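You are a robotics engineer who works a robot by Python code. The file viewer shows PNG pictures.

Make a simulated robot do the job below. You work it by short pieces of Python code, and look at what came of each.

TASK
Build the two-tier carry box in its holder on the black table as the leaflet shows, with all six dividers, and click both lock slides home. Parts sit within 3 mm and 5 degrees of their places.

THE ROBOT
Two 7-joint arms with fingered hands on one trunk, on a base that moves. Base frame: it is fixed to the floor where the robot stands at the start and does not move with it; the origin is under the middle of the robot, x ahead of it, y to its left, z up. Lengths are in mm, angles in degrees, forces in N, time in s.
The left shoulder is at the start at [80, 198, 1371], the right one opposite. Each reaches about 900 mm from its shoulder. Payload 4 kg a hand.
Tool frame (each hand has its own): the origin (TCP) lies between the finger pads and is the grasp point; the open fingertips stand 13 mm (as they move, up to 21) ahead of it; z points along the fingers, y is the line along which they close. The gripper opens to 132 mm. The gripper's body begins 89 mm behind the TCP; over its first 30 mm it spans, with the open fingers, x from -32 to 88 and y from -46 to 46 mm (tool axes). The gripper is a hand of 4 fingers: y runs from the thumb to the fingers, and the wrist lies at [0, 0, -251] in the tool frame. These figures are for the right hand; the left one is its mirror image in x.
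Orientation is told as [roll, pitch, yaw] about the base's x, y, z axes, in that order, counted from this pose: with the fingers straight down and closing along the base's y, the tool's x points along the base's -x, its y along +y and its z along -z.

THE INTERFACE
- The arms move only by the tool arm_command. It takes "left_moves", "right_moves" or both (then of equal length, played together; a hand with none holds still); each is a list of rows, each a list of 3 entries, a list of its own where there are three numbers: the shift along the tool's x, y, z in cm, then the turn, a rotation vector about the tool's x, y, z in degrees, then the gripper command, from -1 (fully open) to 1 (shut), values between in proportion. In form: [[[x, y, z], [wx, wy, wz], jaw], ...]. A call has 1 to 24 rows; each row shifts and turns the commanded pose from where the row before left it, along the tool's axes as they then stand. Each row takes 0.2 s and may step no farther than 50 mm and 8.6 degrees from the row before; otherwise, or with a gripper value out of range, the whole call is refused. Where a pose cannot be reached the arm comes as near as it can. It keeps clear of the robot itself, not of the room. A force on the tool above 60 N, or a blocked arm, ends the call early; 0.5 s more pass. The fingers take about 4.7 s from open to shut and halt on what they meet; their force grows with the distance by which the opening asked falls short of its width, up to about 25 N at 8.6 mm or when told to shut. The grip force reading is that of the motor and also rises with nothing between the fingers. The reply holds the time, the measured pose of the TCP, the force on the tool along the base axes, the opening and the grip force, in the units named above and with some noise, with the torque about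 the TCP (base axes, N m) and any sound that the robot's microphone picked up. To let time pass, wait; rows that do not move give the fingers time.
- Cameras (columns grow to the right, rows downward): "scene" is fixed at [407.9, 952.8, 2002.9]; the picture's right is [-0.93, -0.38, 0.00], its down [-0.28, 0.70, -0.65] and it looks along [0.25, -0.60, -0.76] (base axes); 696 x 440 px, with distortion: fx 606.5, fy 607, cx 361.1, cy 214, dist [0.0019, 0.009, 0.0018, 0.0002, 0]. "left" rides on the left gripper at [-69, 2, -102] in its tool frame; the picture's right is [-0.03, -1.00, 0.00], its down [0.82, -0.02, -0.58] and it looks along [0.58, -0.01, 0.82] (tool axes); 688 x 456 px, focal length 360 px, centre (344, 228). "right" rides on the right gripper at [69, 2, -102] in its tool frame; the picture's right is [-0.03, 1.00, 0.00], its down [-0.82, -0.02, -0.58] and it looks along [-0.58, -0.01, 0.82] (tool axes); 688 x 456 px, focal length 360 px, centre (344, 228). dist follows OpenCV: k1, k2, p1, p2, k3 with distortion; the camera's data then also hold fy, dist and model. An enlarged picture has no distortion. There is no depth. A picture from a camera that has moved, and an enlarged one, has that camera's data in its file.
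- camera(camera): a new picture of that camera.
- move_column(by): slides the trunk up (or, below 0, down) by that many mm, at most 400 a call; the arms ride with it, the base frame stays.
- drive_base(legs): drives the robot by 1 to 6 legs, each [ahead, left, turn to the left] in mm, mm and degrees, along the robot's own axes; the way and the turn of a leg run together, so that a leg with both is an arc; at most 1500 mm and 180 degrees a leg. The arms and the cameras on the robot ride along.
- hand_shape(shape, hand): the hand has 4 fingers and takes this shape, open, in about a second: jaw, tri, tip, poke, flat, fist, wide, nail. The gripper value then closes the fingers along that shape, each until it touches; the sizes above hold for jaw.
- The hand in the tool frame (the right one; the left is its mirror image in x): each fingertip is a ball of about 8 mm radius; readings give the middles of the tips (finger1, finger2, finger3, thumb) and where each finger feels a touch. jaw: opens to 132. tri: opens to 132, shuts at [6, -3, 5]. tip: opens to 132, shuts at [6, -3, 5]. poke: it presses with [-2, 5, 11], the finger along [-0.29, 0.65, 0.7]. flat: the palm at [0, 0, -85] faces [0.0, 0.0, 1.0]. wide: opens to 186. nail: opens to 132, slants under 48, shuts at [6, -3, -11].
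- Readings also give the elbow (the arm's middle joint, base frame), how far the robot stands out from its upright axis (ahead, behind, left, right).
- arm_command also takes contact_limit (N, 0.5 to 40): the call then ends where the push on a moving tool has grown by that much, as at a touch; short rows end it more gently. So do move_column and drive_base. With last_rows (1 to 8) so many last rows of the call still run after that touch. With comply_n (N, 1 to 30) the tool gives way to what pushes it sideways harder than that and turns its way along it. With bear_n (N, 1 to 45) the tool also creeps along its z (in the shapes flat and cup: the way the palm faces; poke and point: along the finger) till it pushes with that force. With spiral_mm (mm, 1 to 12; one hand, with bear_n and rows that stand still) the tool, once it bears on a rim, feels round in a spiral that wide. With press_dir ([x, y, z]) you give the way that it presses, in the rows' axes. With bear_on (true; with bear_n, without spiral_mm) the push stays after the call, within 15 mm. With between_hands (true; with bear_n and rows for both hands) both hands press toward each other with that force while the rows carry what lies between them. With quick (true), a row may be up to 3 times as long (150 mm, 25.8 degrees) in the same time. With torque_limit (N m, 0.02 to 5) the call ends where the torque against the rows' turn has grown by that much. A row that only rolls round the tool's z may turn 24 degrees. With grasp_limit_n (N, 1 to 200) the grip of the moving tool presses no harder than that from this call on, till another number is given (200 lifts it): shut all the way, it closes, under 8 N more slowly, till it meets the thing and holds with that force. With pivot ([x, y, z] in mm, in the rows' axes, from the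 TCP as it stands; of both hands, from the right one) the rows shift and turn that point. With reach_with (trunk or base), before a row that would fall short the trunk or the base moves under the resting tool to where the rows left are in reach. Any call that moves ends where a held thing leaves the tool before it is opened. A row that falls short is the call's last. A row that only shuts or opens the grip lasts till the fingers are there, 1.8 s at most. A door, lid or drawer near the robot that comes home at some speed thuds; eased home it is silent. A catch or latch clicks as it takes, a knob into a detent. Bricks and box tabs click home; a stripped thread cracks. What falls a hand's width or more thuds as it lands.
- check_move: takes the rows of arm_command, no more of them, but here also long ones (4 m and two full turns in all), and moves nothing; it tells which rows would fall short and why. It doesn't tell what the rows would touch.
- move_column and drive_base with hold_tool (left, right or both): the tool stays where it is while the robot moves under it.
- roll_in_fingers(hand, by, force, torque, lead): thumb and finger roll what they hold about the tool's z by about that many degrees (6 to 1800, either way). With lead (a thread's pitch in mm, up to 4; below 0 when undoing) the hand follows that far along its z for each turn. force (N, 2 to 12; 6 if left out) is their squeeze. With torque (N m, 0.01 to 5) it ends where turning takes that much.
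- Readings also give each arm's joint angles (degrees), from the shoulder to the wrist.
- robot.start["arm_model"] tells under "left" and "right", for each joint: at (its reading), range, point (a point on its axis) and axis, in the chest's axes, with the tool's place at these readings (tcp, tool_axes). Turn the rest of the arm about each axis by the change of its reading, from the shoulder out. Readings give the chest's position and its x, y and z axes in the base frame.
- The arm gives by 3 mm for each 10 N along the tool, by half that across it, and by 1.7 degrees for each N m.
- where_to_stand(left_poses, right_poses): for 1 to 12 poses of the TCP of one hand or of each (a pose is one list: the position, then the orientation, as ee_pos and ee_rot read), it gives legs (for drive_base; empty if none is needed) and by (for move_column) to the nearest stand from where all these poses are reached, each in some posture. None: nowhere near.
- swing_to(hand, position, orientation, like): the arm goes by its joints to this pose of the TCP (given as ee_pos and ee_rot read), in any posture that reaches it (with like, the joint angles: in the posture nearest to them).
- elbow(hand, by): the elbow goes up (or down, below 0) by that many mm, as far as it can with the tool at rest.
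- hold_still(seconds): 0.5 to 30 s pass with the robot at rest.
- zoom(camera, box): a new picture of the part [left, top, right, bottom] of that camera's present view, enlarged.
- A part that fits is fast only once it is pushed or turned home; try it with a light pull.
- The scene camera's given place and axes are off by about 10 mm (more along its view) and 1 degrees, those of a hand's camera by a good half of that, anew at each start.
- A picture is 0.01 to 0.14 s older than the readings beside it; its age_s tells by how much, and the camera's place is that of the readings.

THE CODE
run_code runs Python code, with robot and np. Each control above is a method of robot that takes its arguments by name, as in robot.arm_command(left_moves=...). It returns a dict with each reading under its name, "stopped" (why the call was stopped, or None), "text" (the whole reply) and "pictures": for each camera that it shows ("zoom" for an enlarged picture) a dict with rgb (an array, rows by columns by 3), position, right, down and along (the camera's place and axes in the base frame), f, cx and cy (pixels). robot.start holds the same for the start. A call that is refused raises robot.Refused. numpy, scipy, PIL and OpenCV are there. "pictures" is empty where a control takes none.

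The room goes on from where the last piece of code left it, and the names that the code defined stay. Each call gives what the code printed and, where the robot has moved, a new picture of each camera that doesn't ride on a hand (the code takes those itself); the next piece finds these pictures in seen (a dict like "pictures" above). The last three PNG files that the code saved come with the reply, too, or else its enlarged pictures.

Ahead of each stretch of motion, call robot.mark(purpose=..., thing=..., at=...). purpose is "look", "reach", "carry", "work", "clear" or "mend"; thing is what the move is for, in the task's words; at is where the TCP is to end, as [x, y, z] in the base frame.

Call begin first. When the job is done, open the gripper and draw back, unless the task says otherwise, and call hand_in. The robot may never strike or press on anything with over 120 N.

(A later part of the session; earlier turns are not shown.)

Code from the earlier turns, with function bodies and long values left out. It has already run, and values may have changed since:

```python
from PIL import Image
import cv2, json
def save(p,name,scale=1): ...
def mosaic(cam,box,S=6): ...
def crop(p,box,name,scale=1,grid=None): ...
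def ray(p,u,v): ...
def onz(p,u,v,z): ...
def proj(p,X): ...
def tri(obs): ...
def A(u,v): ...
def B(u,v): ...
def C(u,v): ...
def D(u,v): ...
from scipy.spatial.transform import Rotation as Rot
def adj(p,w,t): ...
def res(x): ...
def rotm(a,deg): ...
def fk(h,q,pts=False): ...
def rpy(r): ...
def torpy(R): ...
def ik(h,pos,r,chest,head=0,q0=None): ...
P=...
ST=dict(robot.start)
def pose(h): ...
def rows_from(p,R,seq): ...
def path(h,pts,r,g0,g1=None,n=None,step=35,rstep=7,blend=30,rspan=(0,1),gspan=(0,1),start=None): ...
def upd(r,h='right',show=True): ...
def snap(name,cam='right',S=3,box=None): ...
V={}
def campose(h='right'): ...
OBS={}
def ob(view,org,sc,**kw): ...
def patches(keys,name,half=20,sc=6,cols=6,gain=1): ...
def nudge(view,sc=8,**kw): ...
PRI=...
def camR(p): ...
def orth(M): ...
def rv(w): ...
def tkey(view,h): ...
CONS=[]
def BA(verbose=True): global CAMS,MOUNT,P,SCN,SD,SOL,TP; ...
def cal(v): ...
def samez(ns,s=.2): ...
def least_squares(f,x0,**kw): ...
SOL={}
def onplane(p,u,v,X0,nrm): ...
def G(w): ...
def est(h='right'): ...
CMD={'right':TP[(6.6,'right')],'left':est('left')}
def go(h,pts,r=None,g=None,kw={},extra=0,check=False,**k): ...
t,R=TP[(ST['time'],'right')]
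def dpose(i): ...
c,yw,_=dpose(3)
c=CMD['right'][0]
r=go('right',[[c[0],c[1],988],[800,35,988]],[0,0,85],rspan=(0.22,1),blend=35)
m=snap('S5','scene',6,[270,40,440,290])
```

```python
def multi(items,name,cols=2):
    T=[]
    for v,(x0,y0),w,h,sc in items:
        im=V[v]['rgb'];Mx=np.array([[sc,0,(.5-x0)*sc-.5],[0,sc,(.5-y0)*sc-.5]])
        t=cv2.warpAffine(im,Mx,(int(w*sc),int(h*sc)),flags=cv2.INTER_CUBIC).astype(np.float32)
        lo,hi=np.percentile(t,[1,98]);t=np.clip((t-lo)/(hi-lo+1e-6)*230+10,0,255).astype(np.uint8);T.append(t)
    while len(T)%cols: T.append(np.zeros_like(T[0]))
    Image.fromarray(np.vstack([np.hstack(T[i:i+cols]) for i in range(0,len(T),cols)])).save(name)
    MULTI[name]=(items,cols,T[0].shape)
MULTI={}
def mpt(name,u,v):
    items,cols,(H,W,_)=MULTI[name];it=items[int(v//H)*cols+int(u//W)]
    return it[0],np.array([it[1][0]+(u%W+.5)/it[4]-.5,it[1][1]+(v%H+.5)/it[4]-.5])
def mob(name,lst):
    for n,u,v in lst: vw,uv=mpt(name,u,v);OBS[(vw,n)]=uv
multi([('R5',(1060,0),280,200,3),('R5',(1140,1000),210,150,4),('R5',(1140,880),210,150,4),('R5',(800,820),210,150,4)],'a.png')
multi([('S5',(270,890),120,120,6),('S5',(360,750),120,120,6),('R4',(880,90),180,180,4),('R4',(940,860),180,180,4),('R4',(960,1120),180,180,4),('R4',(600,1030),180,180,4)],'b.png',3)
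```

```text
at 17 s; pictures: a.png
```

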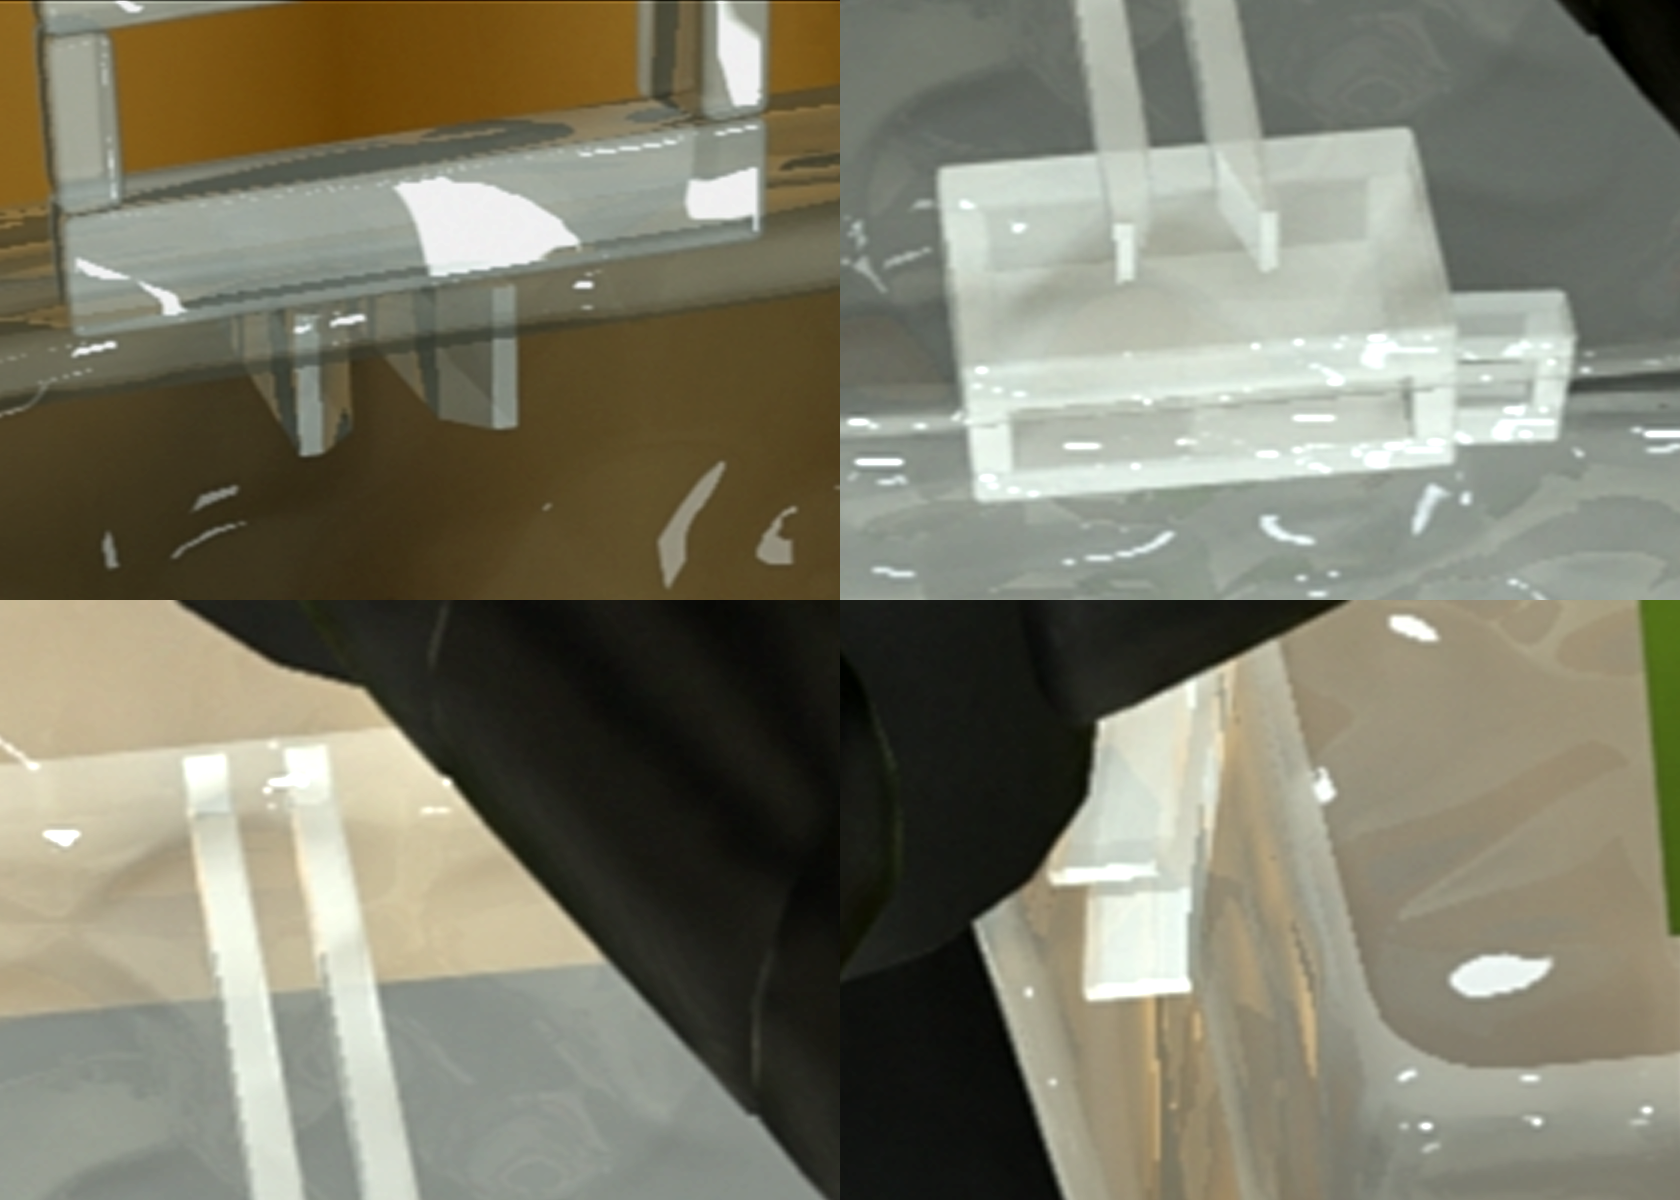

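View /workdir/runs/start0/b.png

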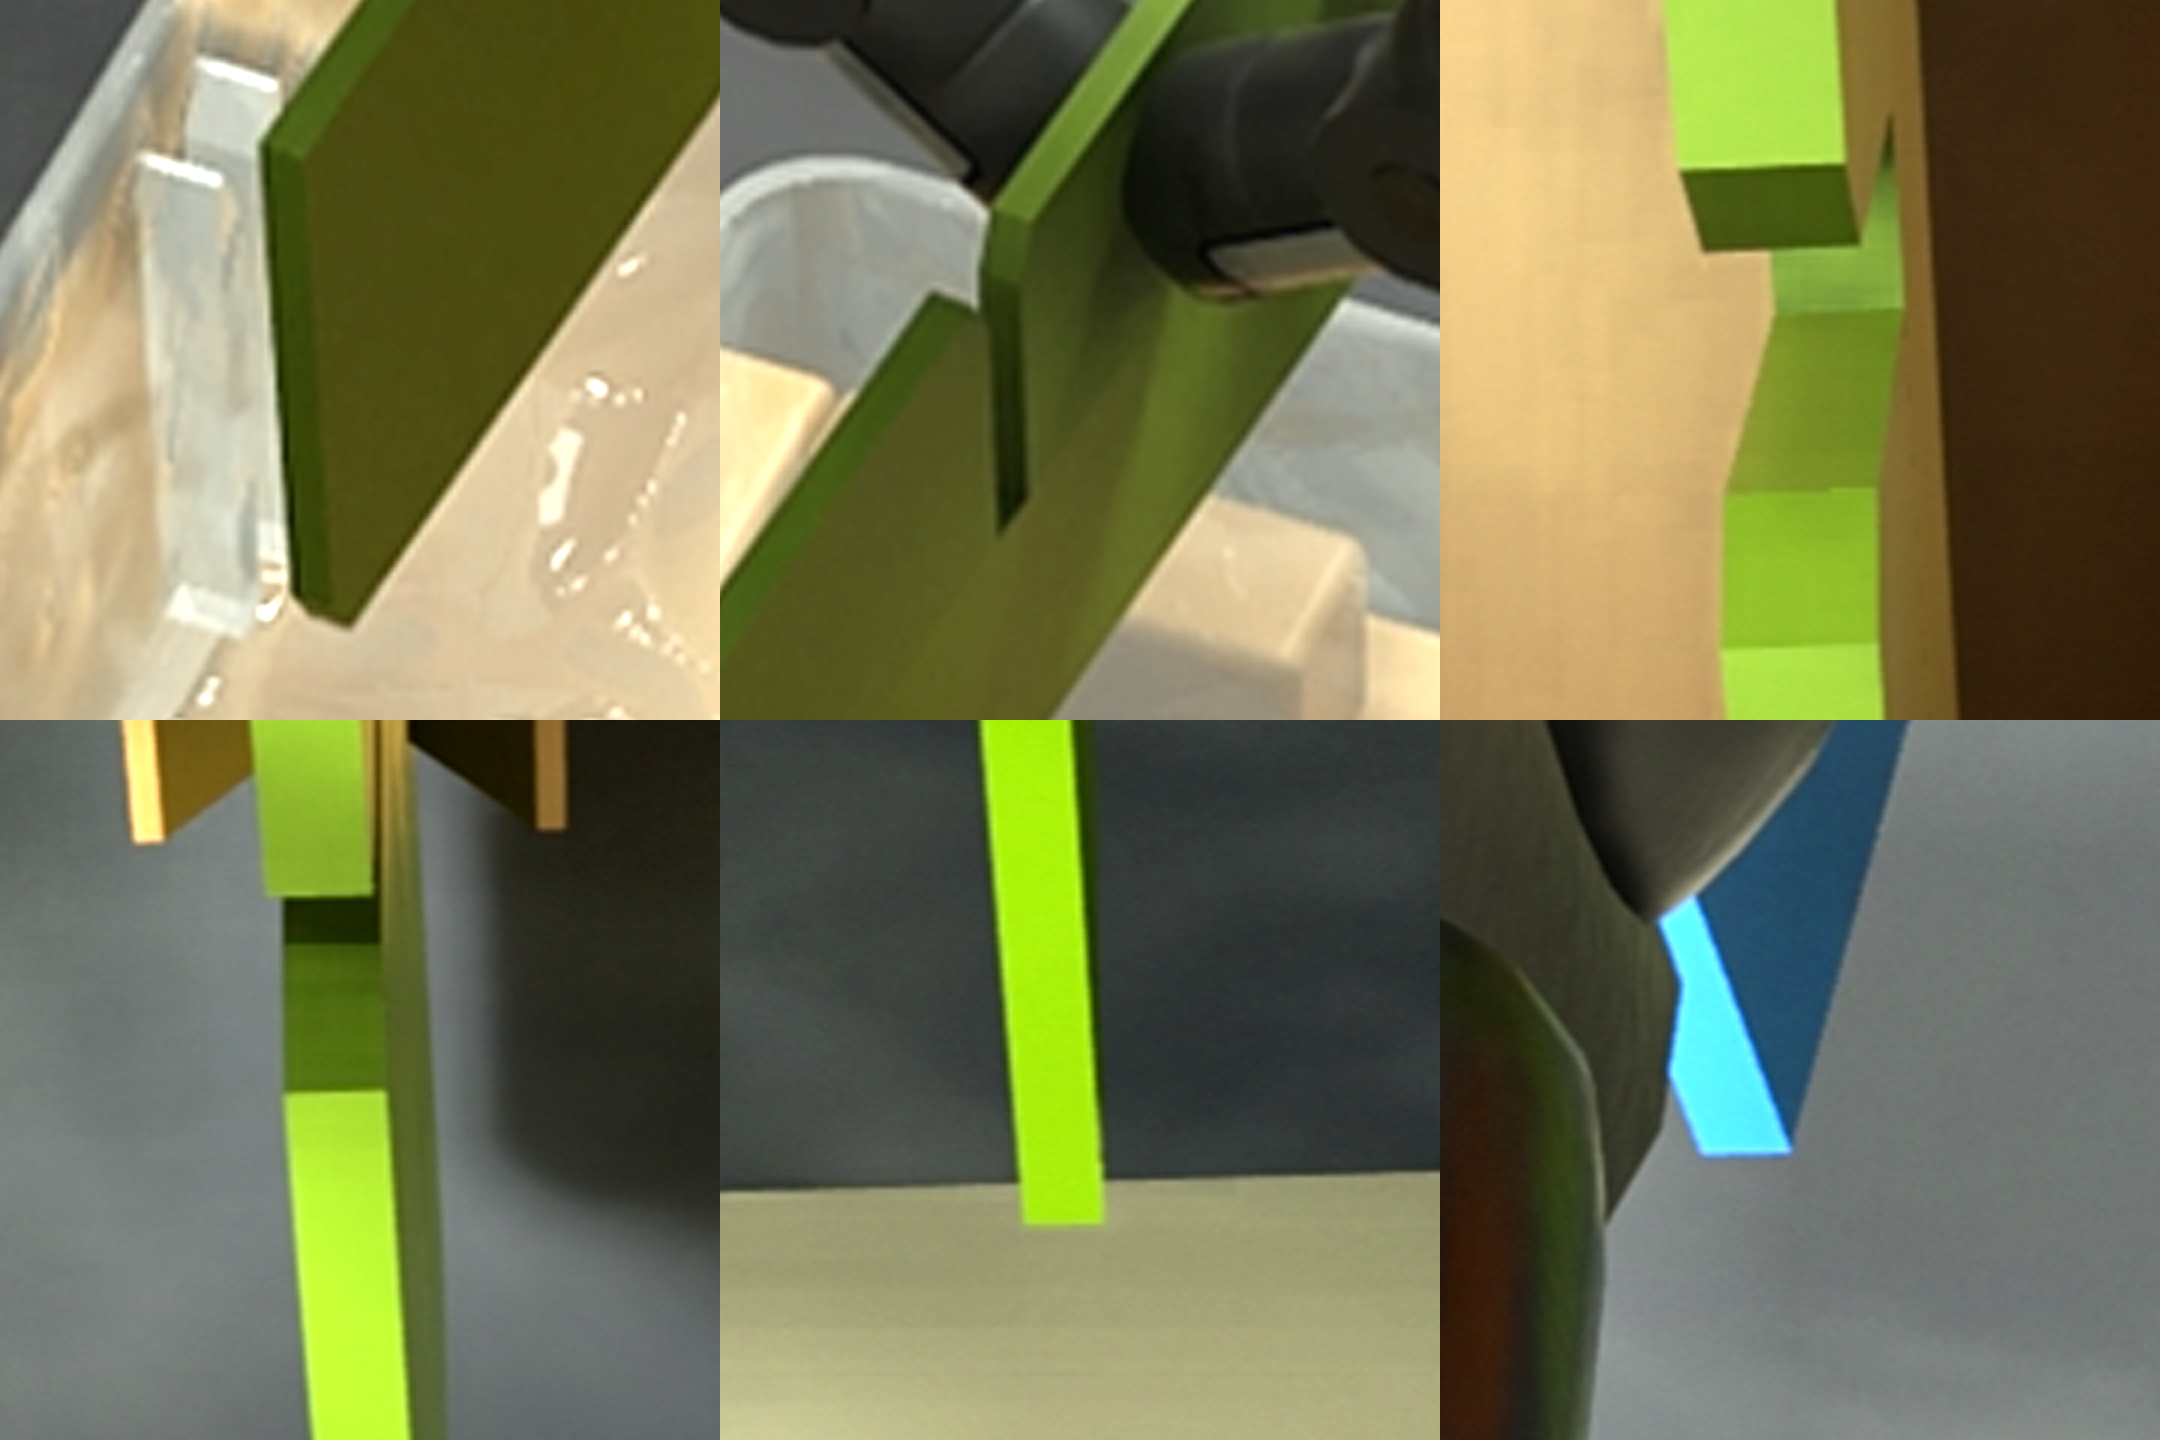

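```python
mob('a.png',[('lr1',309,385),('lr2',504,357),('ll1',1125,252),('ll2',1269,241),('lf3',1103,874),('lf4',1138,990)])
mob('b.png',[('R_gf',283,152),('R_gfb',332,622),('R_g2a',1010,214),('R_g2b',955,299),('R_g1a',1762,167),('R_g1d',1838,311),('R_g1b',1800,647),('R_g2a',320,895),('R_g2b',336,1093),('R_gf',1063,1224),('d4f',1746,1154)])
def track(v0,v1,names,half=30,srch=25,move=False):
    for n in names:
        u,v=OBS[(v0,n)];a=cv2.getRectSubPix(V[v0]['rgb'],(2*half+1,2*half+1),(float(u),float(v)));b=cv2.getRectSubPix(V[v1]['rgb'],(2*(half+srch)+1,)*2,(float(u),float(v)))
        def gr(i): 
            i=np.log(cv2.GaussianBlur(i.astype(np.float32),(0,0),1.2)+20);return np.sqrt(np.sqrt((cv2.Sobel(i,-1,1,0)**2+cv2.Sobel(i,-1,0,1)**2).sum(2)))
        c=cv2.matchTemplate(gr(b),gr(a),cv2.TM_CCOEFF_NORMED);_,mx,_,l=cv2.minMaxLoc(c)
        OBS[(v1,n)]=np.array([u+l[0]-srch,v+l[1]-srch]);print(n,round(mx,2),l[0]-srch,l[1]-srch)
        if move: OBS.pop((v0,n))
track('R4','R5',['R_g1a','R_g1d','R_g1b','R_g2a','R_g2b','R_gf'],srch=5,move=True)
ob('R5',(0,0),.8,d0n=(243,351),d1n=(105,94))
def kabsch(A_,B_):
    a,b=A_.mean(0),B_.mean(0);U,_,Vt=np.linalg.svd((B_-b).T@(A_-a));R=U@np.diag([1,1,np.linalg.det(U@Vt)])@Vt;return b-R@a,R
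def rigid(model,s=.15):
    def c(P):
        ns=[n for n in model if n in P];A_=np.array([model[n] for n in ns],float);B_=np.array([P[n] for n in ns]);t,R=kabsch(A_,B_)
        return ((B_-t)@R-A_)/np.array([SM.get(n,[s,s,s]) for n in ns])
    return c
def fitpose(model):
    ns=[n for n in model if n in P];return kabsch(np.array([model[n] for n in ns],float),np.array([P[n] for n in ns]))
SM={'R_gfb':[.5,.15,1],'R_g1d':[.3,.15,.7]}
GM={'R_g1a':[43.9,0,0],'R_g1b':[35.9,0,0],'R_g2a':[-35.9,0,0],'R_g2b':[-43.9,0,0],'R_gf':[-111,0,0],'R_gfb':[-109,0,46.5],'R_g1d':[37.9,0,24]}
for n in GM: SOL[n]=np.array(GM[n])+[1,0,-8.]
CONS.append(rigid(GM));PRI.pop('lr1')
patches([k for k in OBS if k[0]=='R5'],'a.png',30,5,cols=5)
BA()
for n in sorted(P):
    if n[0]=='l' or n[:3]=='R_g': print(n,P[n],SD[n])
t,R=fitpose(GM);print(t,np.degrees(Rot.from_matrix(R).as_rotvec()))
```

```text
R_g1a 0.84 -3 0
R_g1d 0.7 -1 0
R_g1b 0.8 -2 0
R_g2a 0.82 1 0
R_g2b 0.76 1 0
R_gf 0.54 2 0
cost 30.6 rms 0.26 bad []
scene [ 0.49  0.98 -0.48 -2.19 16.67 12.56] [0.09 0.08 0.09 2.8  1.88 2.94]
right [ -0.71   0.38   0.44 -13.23   0.88   5.39] [0.09 0.08 0.09 0.49 0.54 0.73]
left [-0. -0.  0.  0.  0.  0.] [0.5 0.5 0.5 5.  5.  5. ]
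(6.6, 'right') [-0.06 -0.04 -0.02  1.18 -0.62 -0.87] [0.06 0.05 0.05 0.41 0.39 0.41]
(0.0, 'right') [ 0.05  0.02  0.02 -0.68  0.57 -0.31] [0.06 0.05 0.06 0.66 0.59 0.5 ]
(0.0, 'left') [-0.   -0.    0.   -0.07  0.36 -0.25] [0.09 0.09 0.09 0.74 0.8  0.85]
(11.5, 'right') [-0.08 -0.02 -0.05 -0.7   0.86 -0.47] [0.07 0.06 0.06 0.5  0.44 0.4 ]
(17.5, 'right') [ 0.05 -0.02 -0.01  0.17  0.59  0.05] [0.06 0.06 0.06 0.53 0.57 0.46]
(13.8, 'right') [-0.04 -0.05 -0.03  0.1   0.39 -0.41] [0.07 0.07 0.06 0.59 0.47 0.48]
R_g1a [43.98 -1.84 -9.1 ] [0.49 0.49 0.86]
R_g1b [35.71 -1.63 -9.14] [0.49 0.49 0.84]
R_g1d [37.67 -1.37 14.83] [0.49 0.49 0.9 ]
R_g2a [-35.83  -0.3   -9.01] [0.52 0.51 0.72]
R_g2b [-43.99  -0.13  -9.12] [0.51 0.51 0.72]
R_gf [-111.      1.03   -9.04] [0.52 0.55 0.71]
R_gfb [-109.02    1.72   37.53] [0.62 0.6  0.77]
lf1 [849.99  72.13 911.37] [0.66 0.74 0.85]
lf2 [850.17  81.51 911.37] [0.67 0.74 0.85]
lf3 [850.09 151.86 911.32] [0.63 0.64 0.83]
lf4 [850.07 161.31 911.3 ] [0.64 0.64 0.83]
ll1 [774.87 226.08 911.37] [0.7  0.82 0.85]
ll2 [765.58 225.82 911.51] [0.68 0.68 0.84]
ln1 [690.56  72.11 911.37] [0.61 0.73 0.85]
ln2 [690.63  81.25 911.37] [0.62 0.73 0.85]
ln3 [690.65 151.99 911.37] [0.66 0.73 0.85]
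ln4 [690.57 161.35 911.37] [0.67 0.73 0.85]
lr1 [775.14   6.8  911.36] [0.52 0.56 0.84]
lr2 [765.81   6.77 911.37] [0.52 0.56 0.84]
[-0.07 -0.99 -9.09] [-0.82  0.04 -1.07]
at 17 s; pictures: a.png
```

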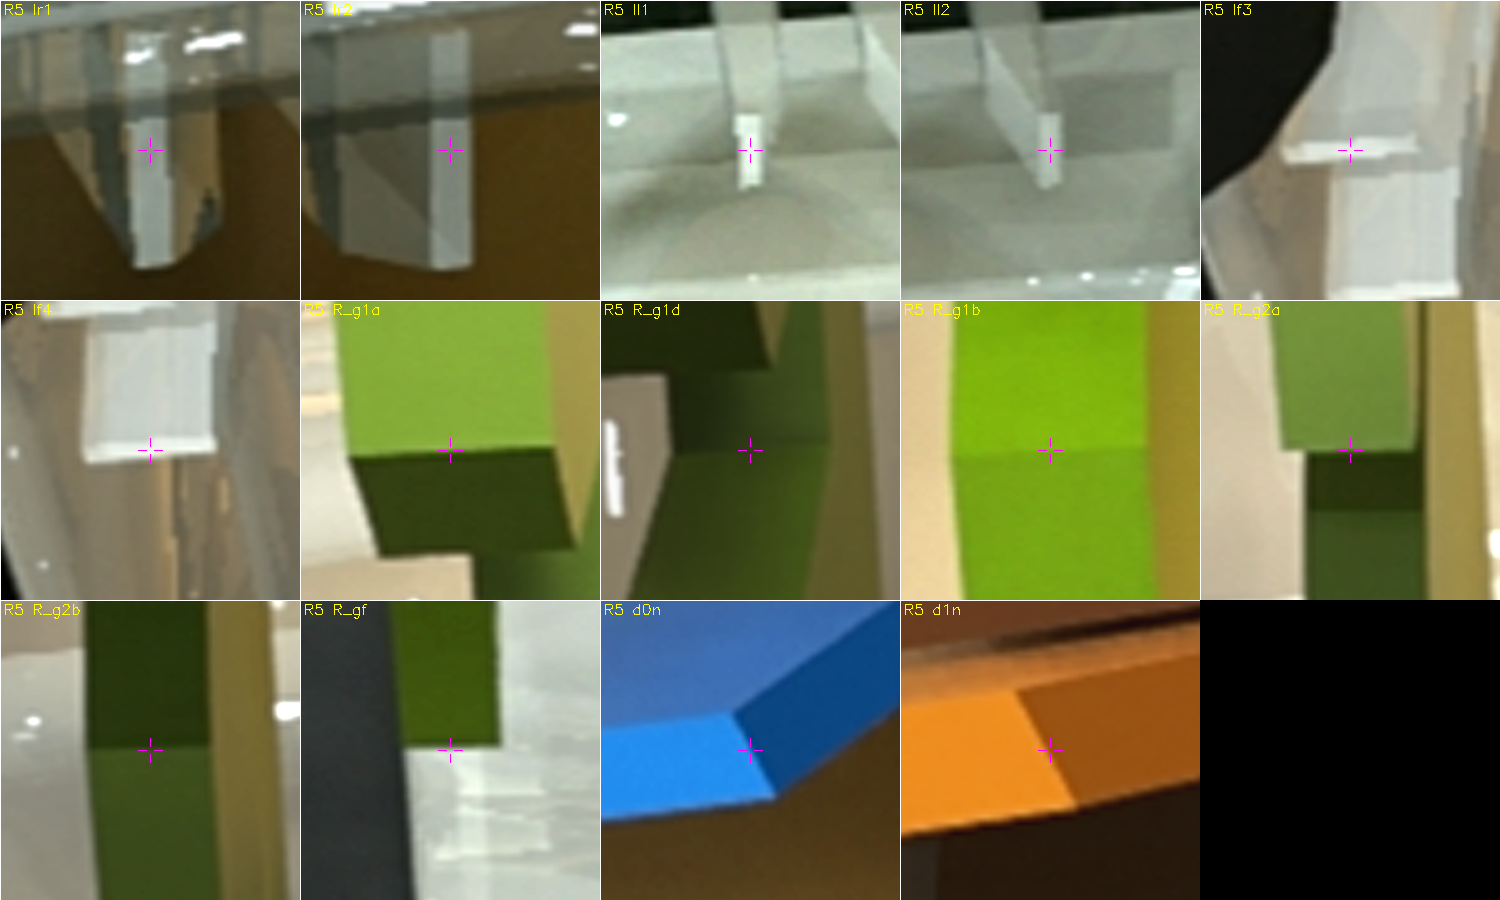

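```python
def toolfor(pos,r,inh):
    Ro=rpy(r);Rt=Ro@inh[1].T;return np.array(pos,float)-Rt@inh[0],Rt
def tray_pose():
    c=np.mean([P[n] for n in P if n[:2] in('lf','ln','lr','ll')],0);d=(P['ll1']+P['ll2']-P['lr1']-P['lr2'])
    return c,np.degrees(np.arctan2(d[1],d[0]))-90
TC,TY=tray_pose();print(TC,TY)
INH=fitpose(GM)
print(TP[(ST['time'],'right')][0]-CMD['right'][0],torpy(TP[(ST['time'],'right')][1]))
CMD['right']=TP[(ST['time'],'right')]
t,R=toolfor([TC[0],TC[1],974],[0,0,90+TY],INH)
r=go('right',[t+[0,-8,16],t],R,n=5,blend=20)
m=snap('R6');crop(m,[0,0,2064,1368],'a.png',0.8,100)
m=snap('S6','scene',6,[270,100,440,290]);crop(m,[0,0,1020,1140],'b.png',1.3,100)
```

```text
[770.34 116.58 911.37] 0.06491536476141846
[0.97 1.39 0.35] [-0.12  0.04 84.69]
t 19.1 stopped: None | right [771.1, 117.3, 966.3] [-0.8, 0.0, 88.9] F [-1.3, 0.3, -0.4] T [0.02, 0.0, -0.04] open 7.4 grip 25.3
    {'right_touch': [[17.8, 0.7, 1.3], [-19.5, 1.1, 3.5], [-16.9, -1.6, 4.0], [19.0, -1.9, 2.7]], "right joints allow a turn about the tool's z of": [200.0, -160.0]}
   rows 5 est [771.35 117.48 966.31] [-0.81  0.05 88.89] err [1.86 0.94 1.42] chest z 1374.3 J [-42.0, -25.5, 73.6, 63.8, 121.8, 144.7, -14.2]
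at 19 s; pictures: scene, a.png, b.png
```

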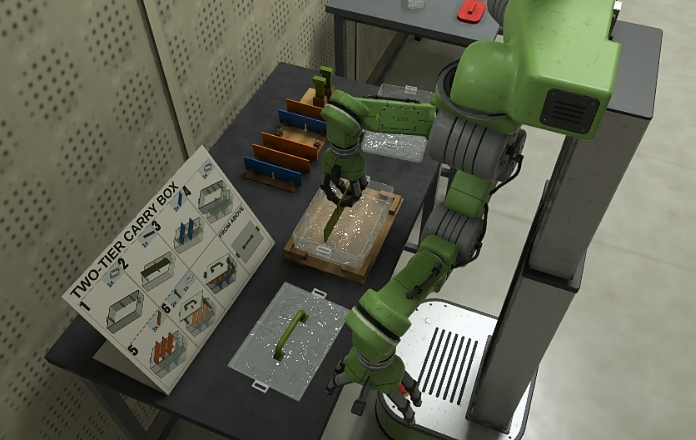

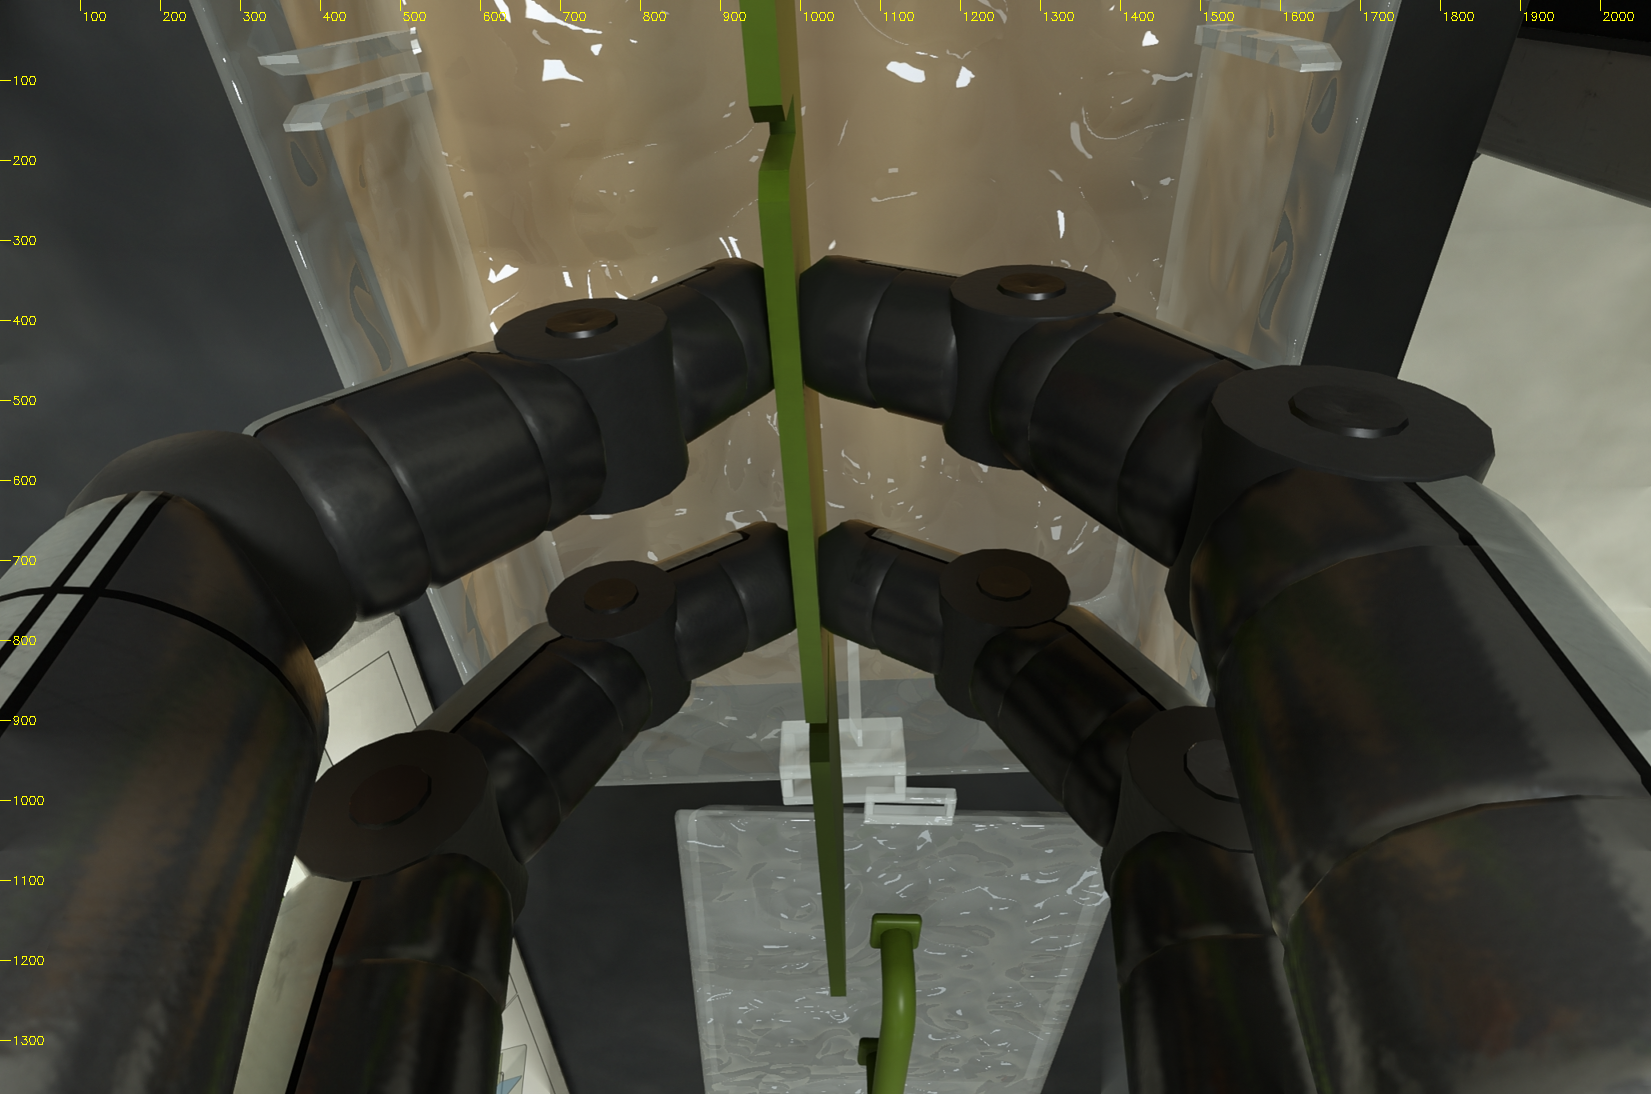

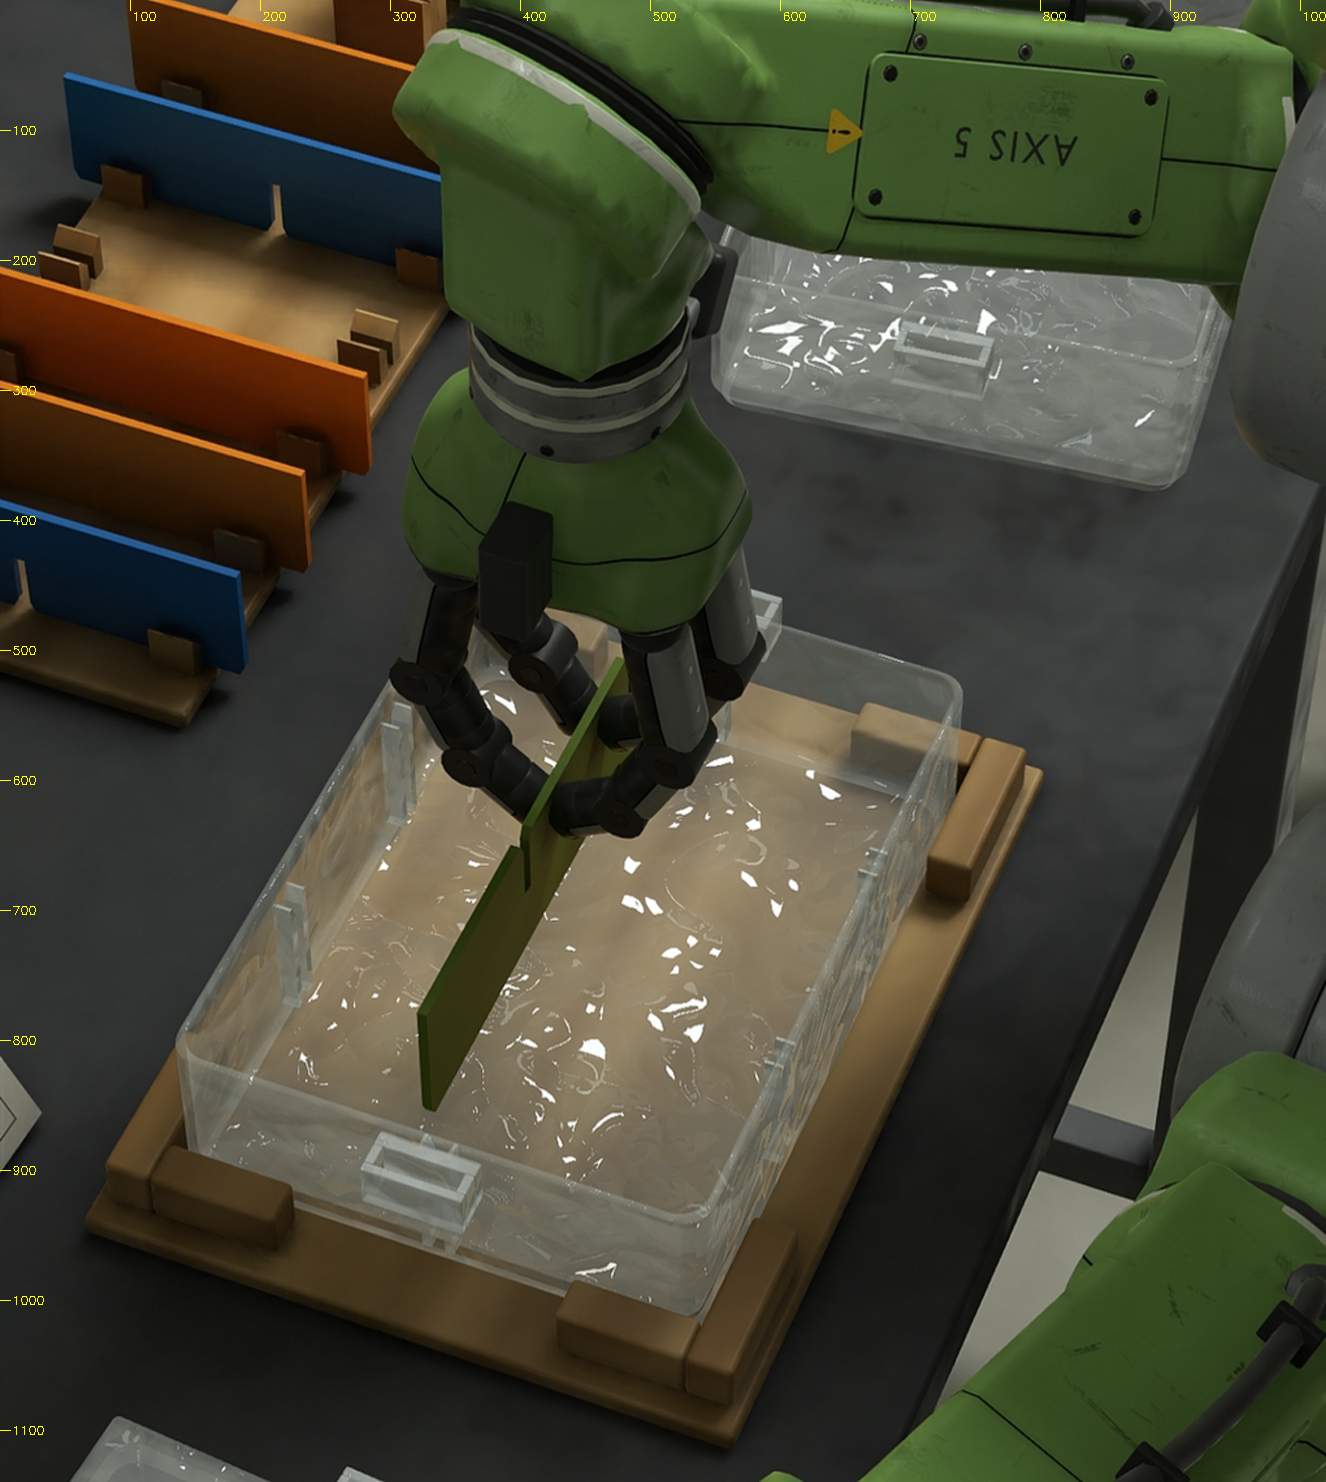

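```python
def predict(view,names,h='right'):
    c=cal(view);k=tkey(view,h)
    for n in names:
        X=P[n]
        if n[1]=='_':
            if V[view]['cam']==h:
                Rt=camR(c)@MOUNT[h][1].T;t=c['position']-Rt@MOUNT[h][0]
            else: t,Rt=TP.get(k,(np.array(V[view]['st'][h+'_ee_pos']),rpy(V[view]['st'][h+'_ee_rot'])))
            X=t+Rt@X
        OBS[(view,n)]=proj(c,X)
    return [(view,n) for n in names]
ks=predict('R6',['lf1','lf2','ln2','ll2','R_g1a','R_g1d','R_g2a','R_gf'])+predict('S6',['R_gf','R_gfb','R_g2a','R_g2b'])
patches(ks,'a.png',30,5,cols=4)
```

```text
at 19 s; pictures: a.png
```

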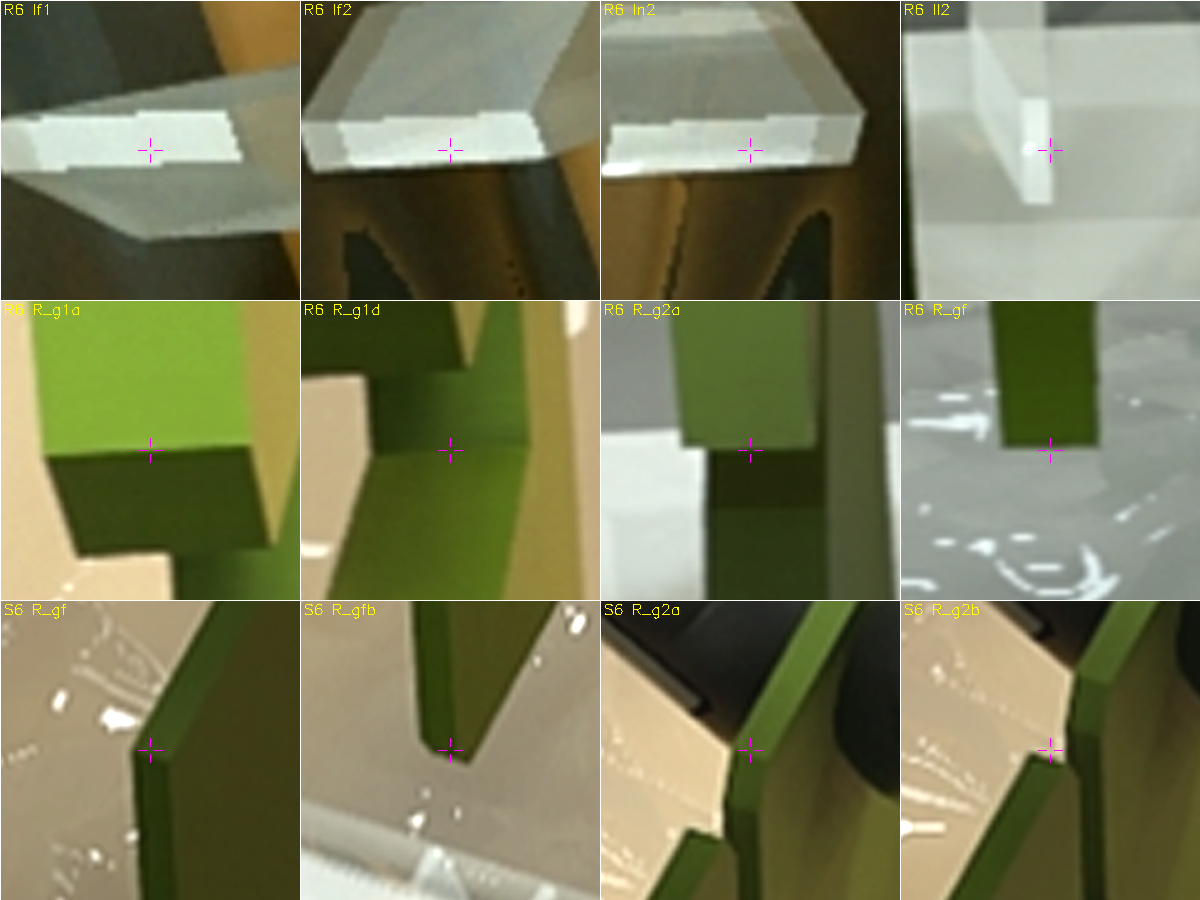

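```python
nudge('R6',5,lf1=(-32,-9),lf2=(-28,-8),ln2=(-18,-5),ll2=(-13,1),R_gf=(0,-4),R_g2a=(0,-3))
nudge('S6',5,R_gf=(0,5),R_gfb=(2,7),R_g2a=(-2,5),R_g2b=(-3,7))
BA(False)
TC,TY=tray_pose();INH=fitpose(GM);print(TC,TY,INH[0],np.degrees(Rot.from_matrix(INH[1]).as_rotvec()))
cur=TP[(ST['time'],'right')];print('divider now',cur[0]+cur[1]@INH[0],torpy(cur[1]@INH[1]))
c6=cal('R6');print('inner wall',onz(c6,*(OBS[('R6','lf2')]+[(345-422)/5,0]),TC[2]),onz(c6,*(OBS[('R6','ln2')]+[(817-732)/5,0]),TC[2]))
```

```text
cost 32.3 rms 0.26 bad []
[770.5  116.64 911.41] 0.05042547866497671 [-0.18 -0.98 -9.05] [-0.91  0.05 -1.07]
divider now [771.95 117.77 975.28] [ 0.13  0.1  89.96]
inner wall [852.34  81.4  911.41] [688.74  81.45 911.41]
at 19 s; pictures: none, as the robot has not moved
```

```python
CMD['right']=cur
t,R=toolfor([TC[0],TC[1],972],[0,0,90+TY],INH)
r=go('right',[t,t-[0,0,972-907]],R,n=14,blend=1,rspan=(0,.1),kw=dict(contact_limit=5))
e=est();print('divider',e[0]+e[1]@INH[0])
m=snap('R7');crop(m,[0,0,2064,1368],'a.png',0.6,100)
m=snap('S7','scene',6,[270,130,420,290]);crop(m,[0,0,900,960],'b.png',1.3,100)
```

```text
t 22.7 stopped: stopped in row 14 (right hand): the force on the tool changed by as much as was asked; the commanded pose now lies on the row's line, as far along as the tool got | right [768.4, 115.9, 901.8] [-0.8, 0.0, 88.9] F [0.7, 0.1, 1.7] T [0.0, -0.01, 0.01] open 7.4 grip 25.1
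    {'right_touch': [[18.1, 1.0, 1.9], [-18.6, 1.7, 3.4], [-18.4, -1.8, 3.0], [18.3, -2.4, 3.4]], "right joints allow a turn about the tool's z of": [190.0, -180.0], 'stopped in row 14 (right hand)': "the force on the tool changed by as much as was asked; the commanded pose now lies on the row's line, as far along as the tool got"}
time: 22.7
left_ee_pos: [534.1, 552.7, 999.7]
left_ee_rot: [0.1, -0.2, 90.3]
left_force: [-0.6, 0.3, 0.2]
left_wrist_torque: [0.02, -0.01, -0.01]
left_opening: 131.7
left_finger_force: 0.0
left_shape: jaw
left_fingertips: [[-16.4, 74.1, 5.1], [18.0, 74.3, 5.2], [18.0, -73.9, 4.6], [-18.5, -73.0, 5.0]]
left_joint angles: [80.8, -44.6, 80.0, 82.9, 105.9, 163.6, -154.8]
left_elbow: [489.8, 267.3, 113
   rows 14 est [768.71 115.48 901.98] [-0.83 -0.01 88.95] err [0. 0. 0.] chest z 1375.3 J [-42.2, -22.5, 59.9, 68.1, 130.9, 132.3, -4.9]
divider [769.56 115.65 911.04]
at 23 s; pictures: scene, a.png, b.png
```

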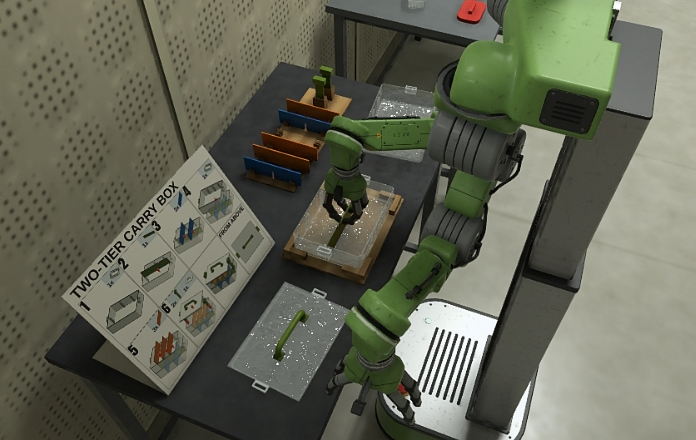

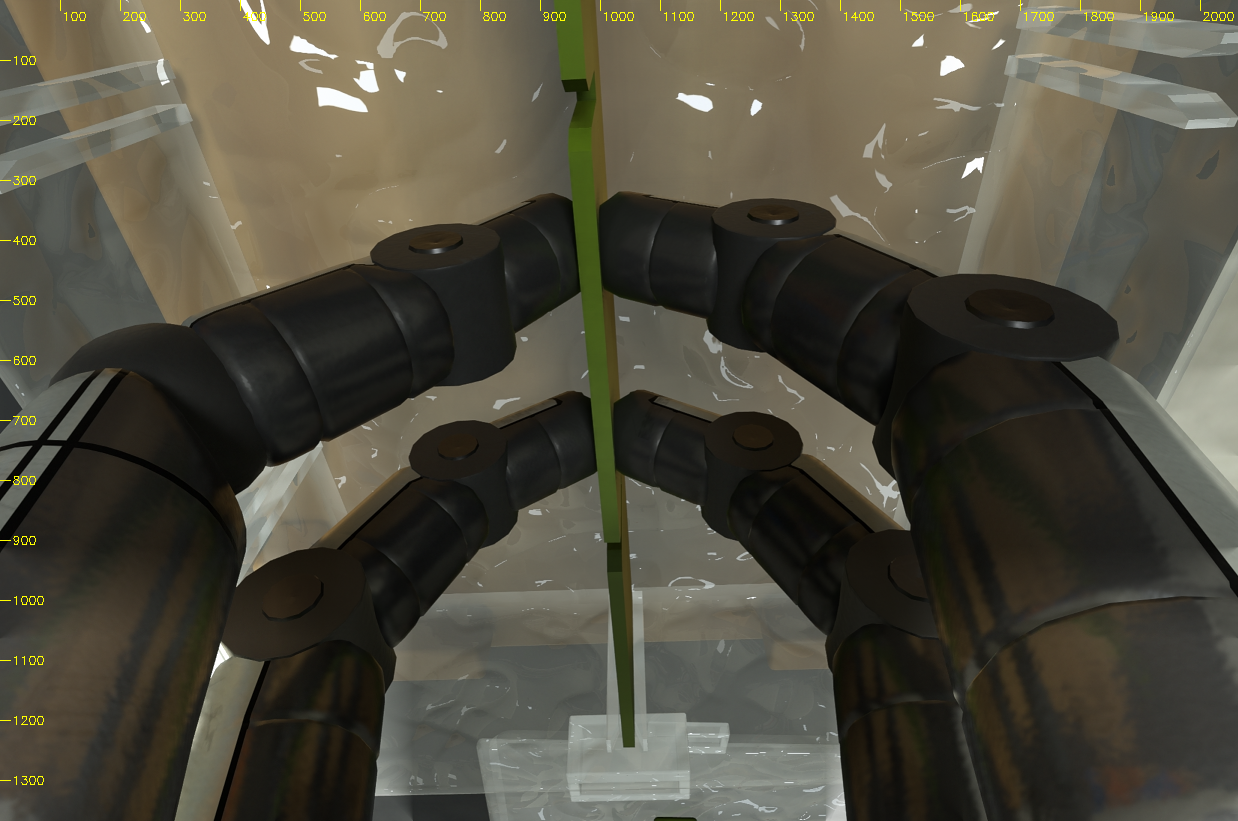

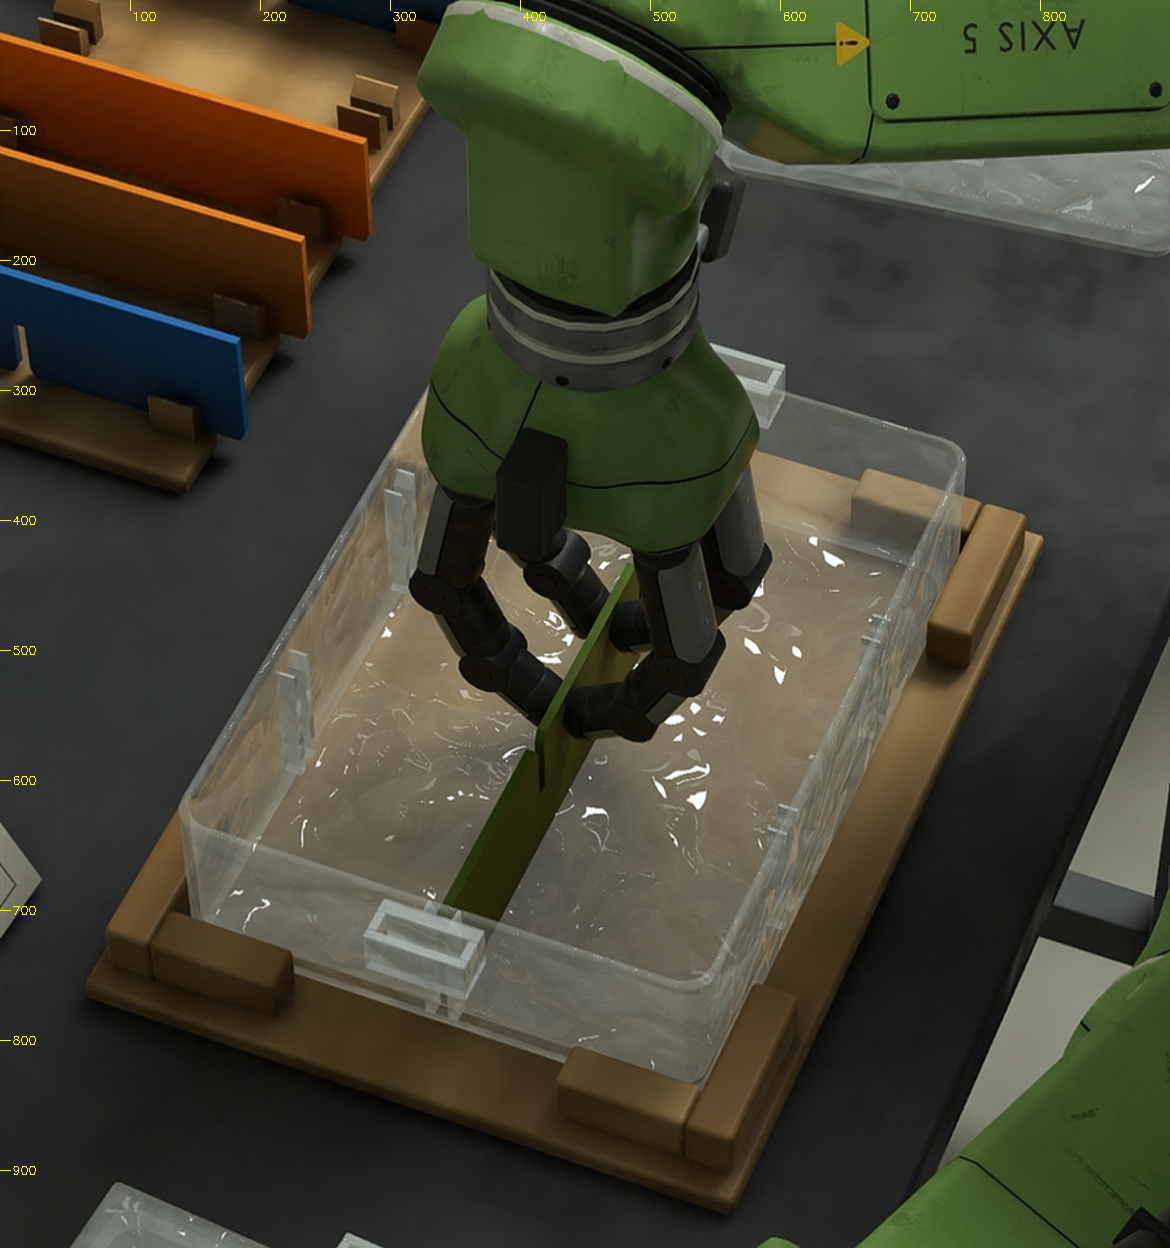

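```python
robot.mark(purpose='clear',thing='long green divider',at=[769,116,950])
c=CMD['right'][0]
r=go('right',[c],None,G(24),n=1)
d,yw,_=dpose(0);print(d,yw)
robot.mark(purpose='reach',thing='blue divider',at=[float(v) for v in d-[0,0,9]])
r=go('right',[[c[0],c[1],960],[d[0],d[1],960],d-[0,0,9]],[0,0,yw],None,rspan=(.12,.85),blend=35)
m=snap('R8');crop(m,[0,0,2064,1368],'a.png',0.6,100)
m=snap('S8','scene',6,[230,130,420,290]);crop(m,[0,0,1140,960],'b.png',1.3,100)
ks=predict('R8',['d0f','d1f']);patches(ks,'c.png',30,5,cols=4)
```

```text
t 24.0 stopped: None | right [767.9, 115.8, 901.5] [-0.8, 0.0, 88.9] F [-1.1, -0.4, -0.2] T [0.02, 0.02, 0.02] open 25.0 grip 0.1
    {'left_mean force': [0.01, 0.18, -0.04], 'right_mean force': [0.86, 0.32, 0.97], "right joints allow a turn about the tool's z of": [190.0, -180.0]}
   rows 1 est [767.69 115.36 901.2 ] [-0.77 -0.03 88.89] err [-1.01 -0.11 -0.78] chest z 1375.1 J [-42.2, -22.5, 59.8, 68.0, 131.0, 132.2, -4.8]
[1005.02   37.12  907.2 ] 0.2414936741394575
t 28.0 stopped: None | right [1004.2, 37.2, 897.5] [-0.1, -0.1, 0.4] F [0.1, 0.4, -0.4] T [-0.01, -0.01, -0.01] open 24.9 grip 0.0
    {"right joints allow a turn about the tool's z of": [100.0, -250.0]}
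   rows 18 est [1004.12   38.06  897.16] [-0.03 -0.06  0.43] err [-0.9   0.95 -1.05] chest z 1374.5 J [-18.3, 28.9, 20.3, 48.5, 138.8, 120.5, 67.1]
at 28 s; pictures: scene, a.png, b.png, c.png
```

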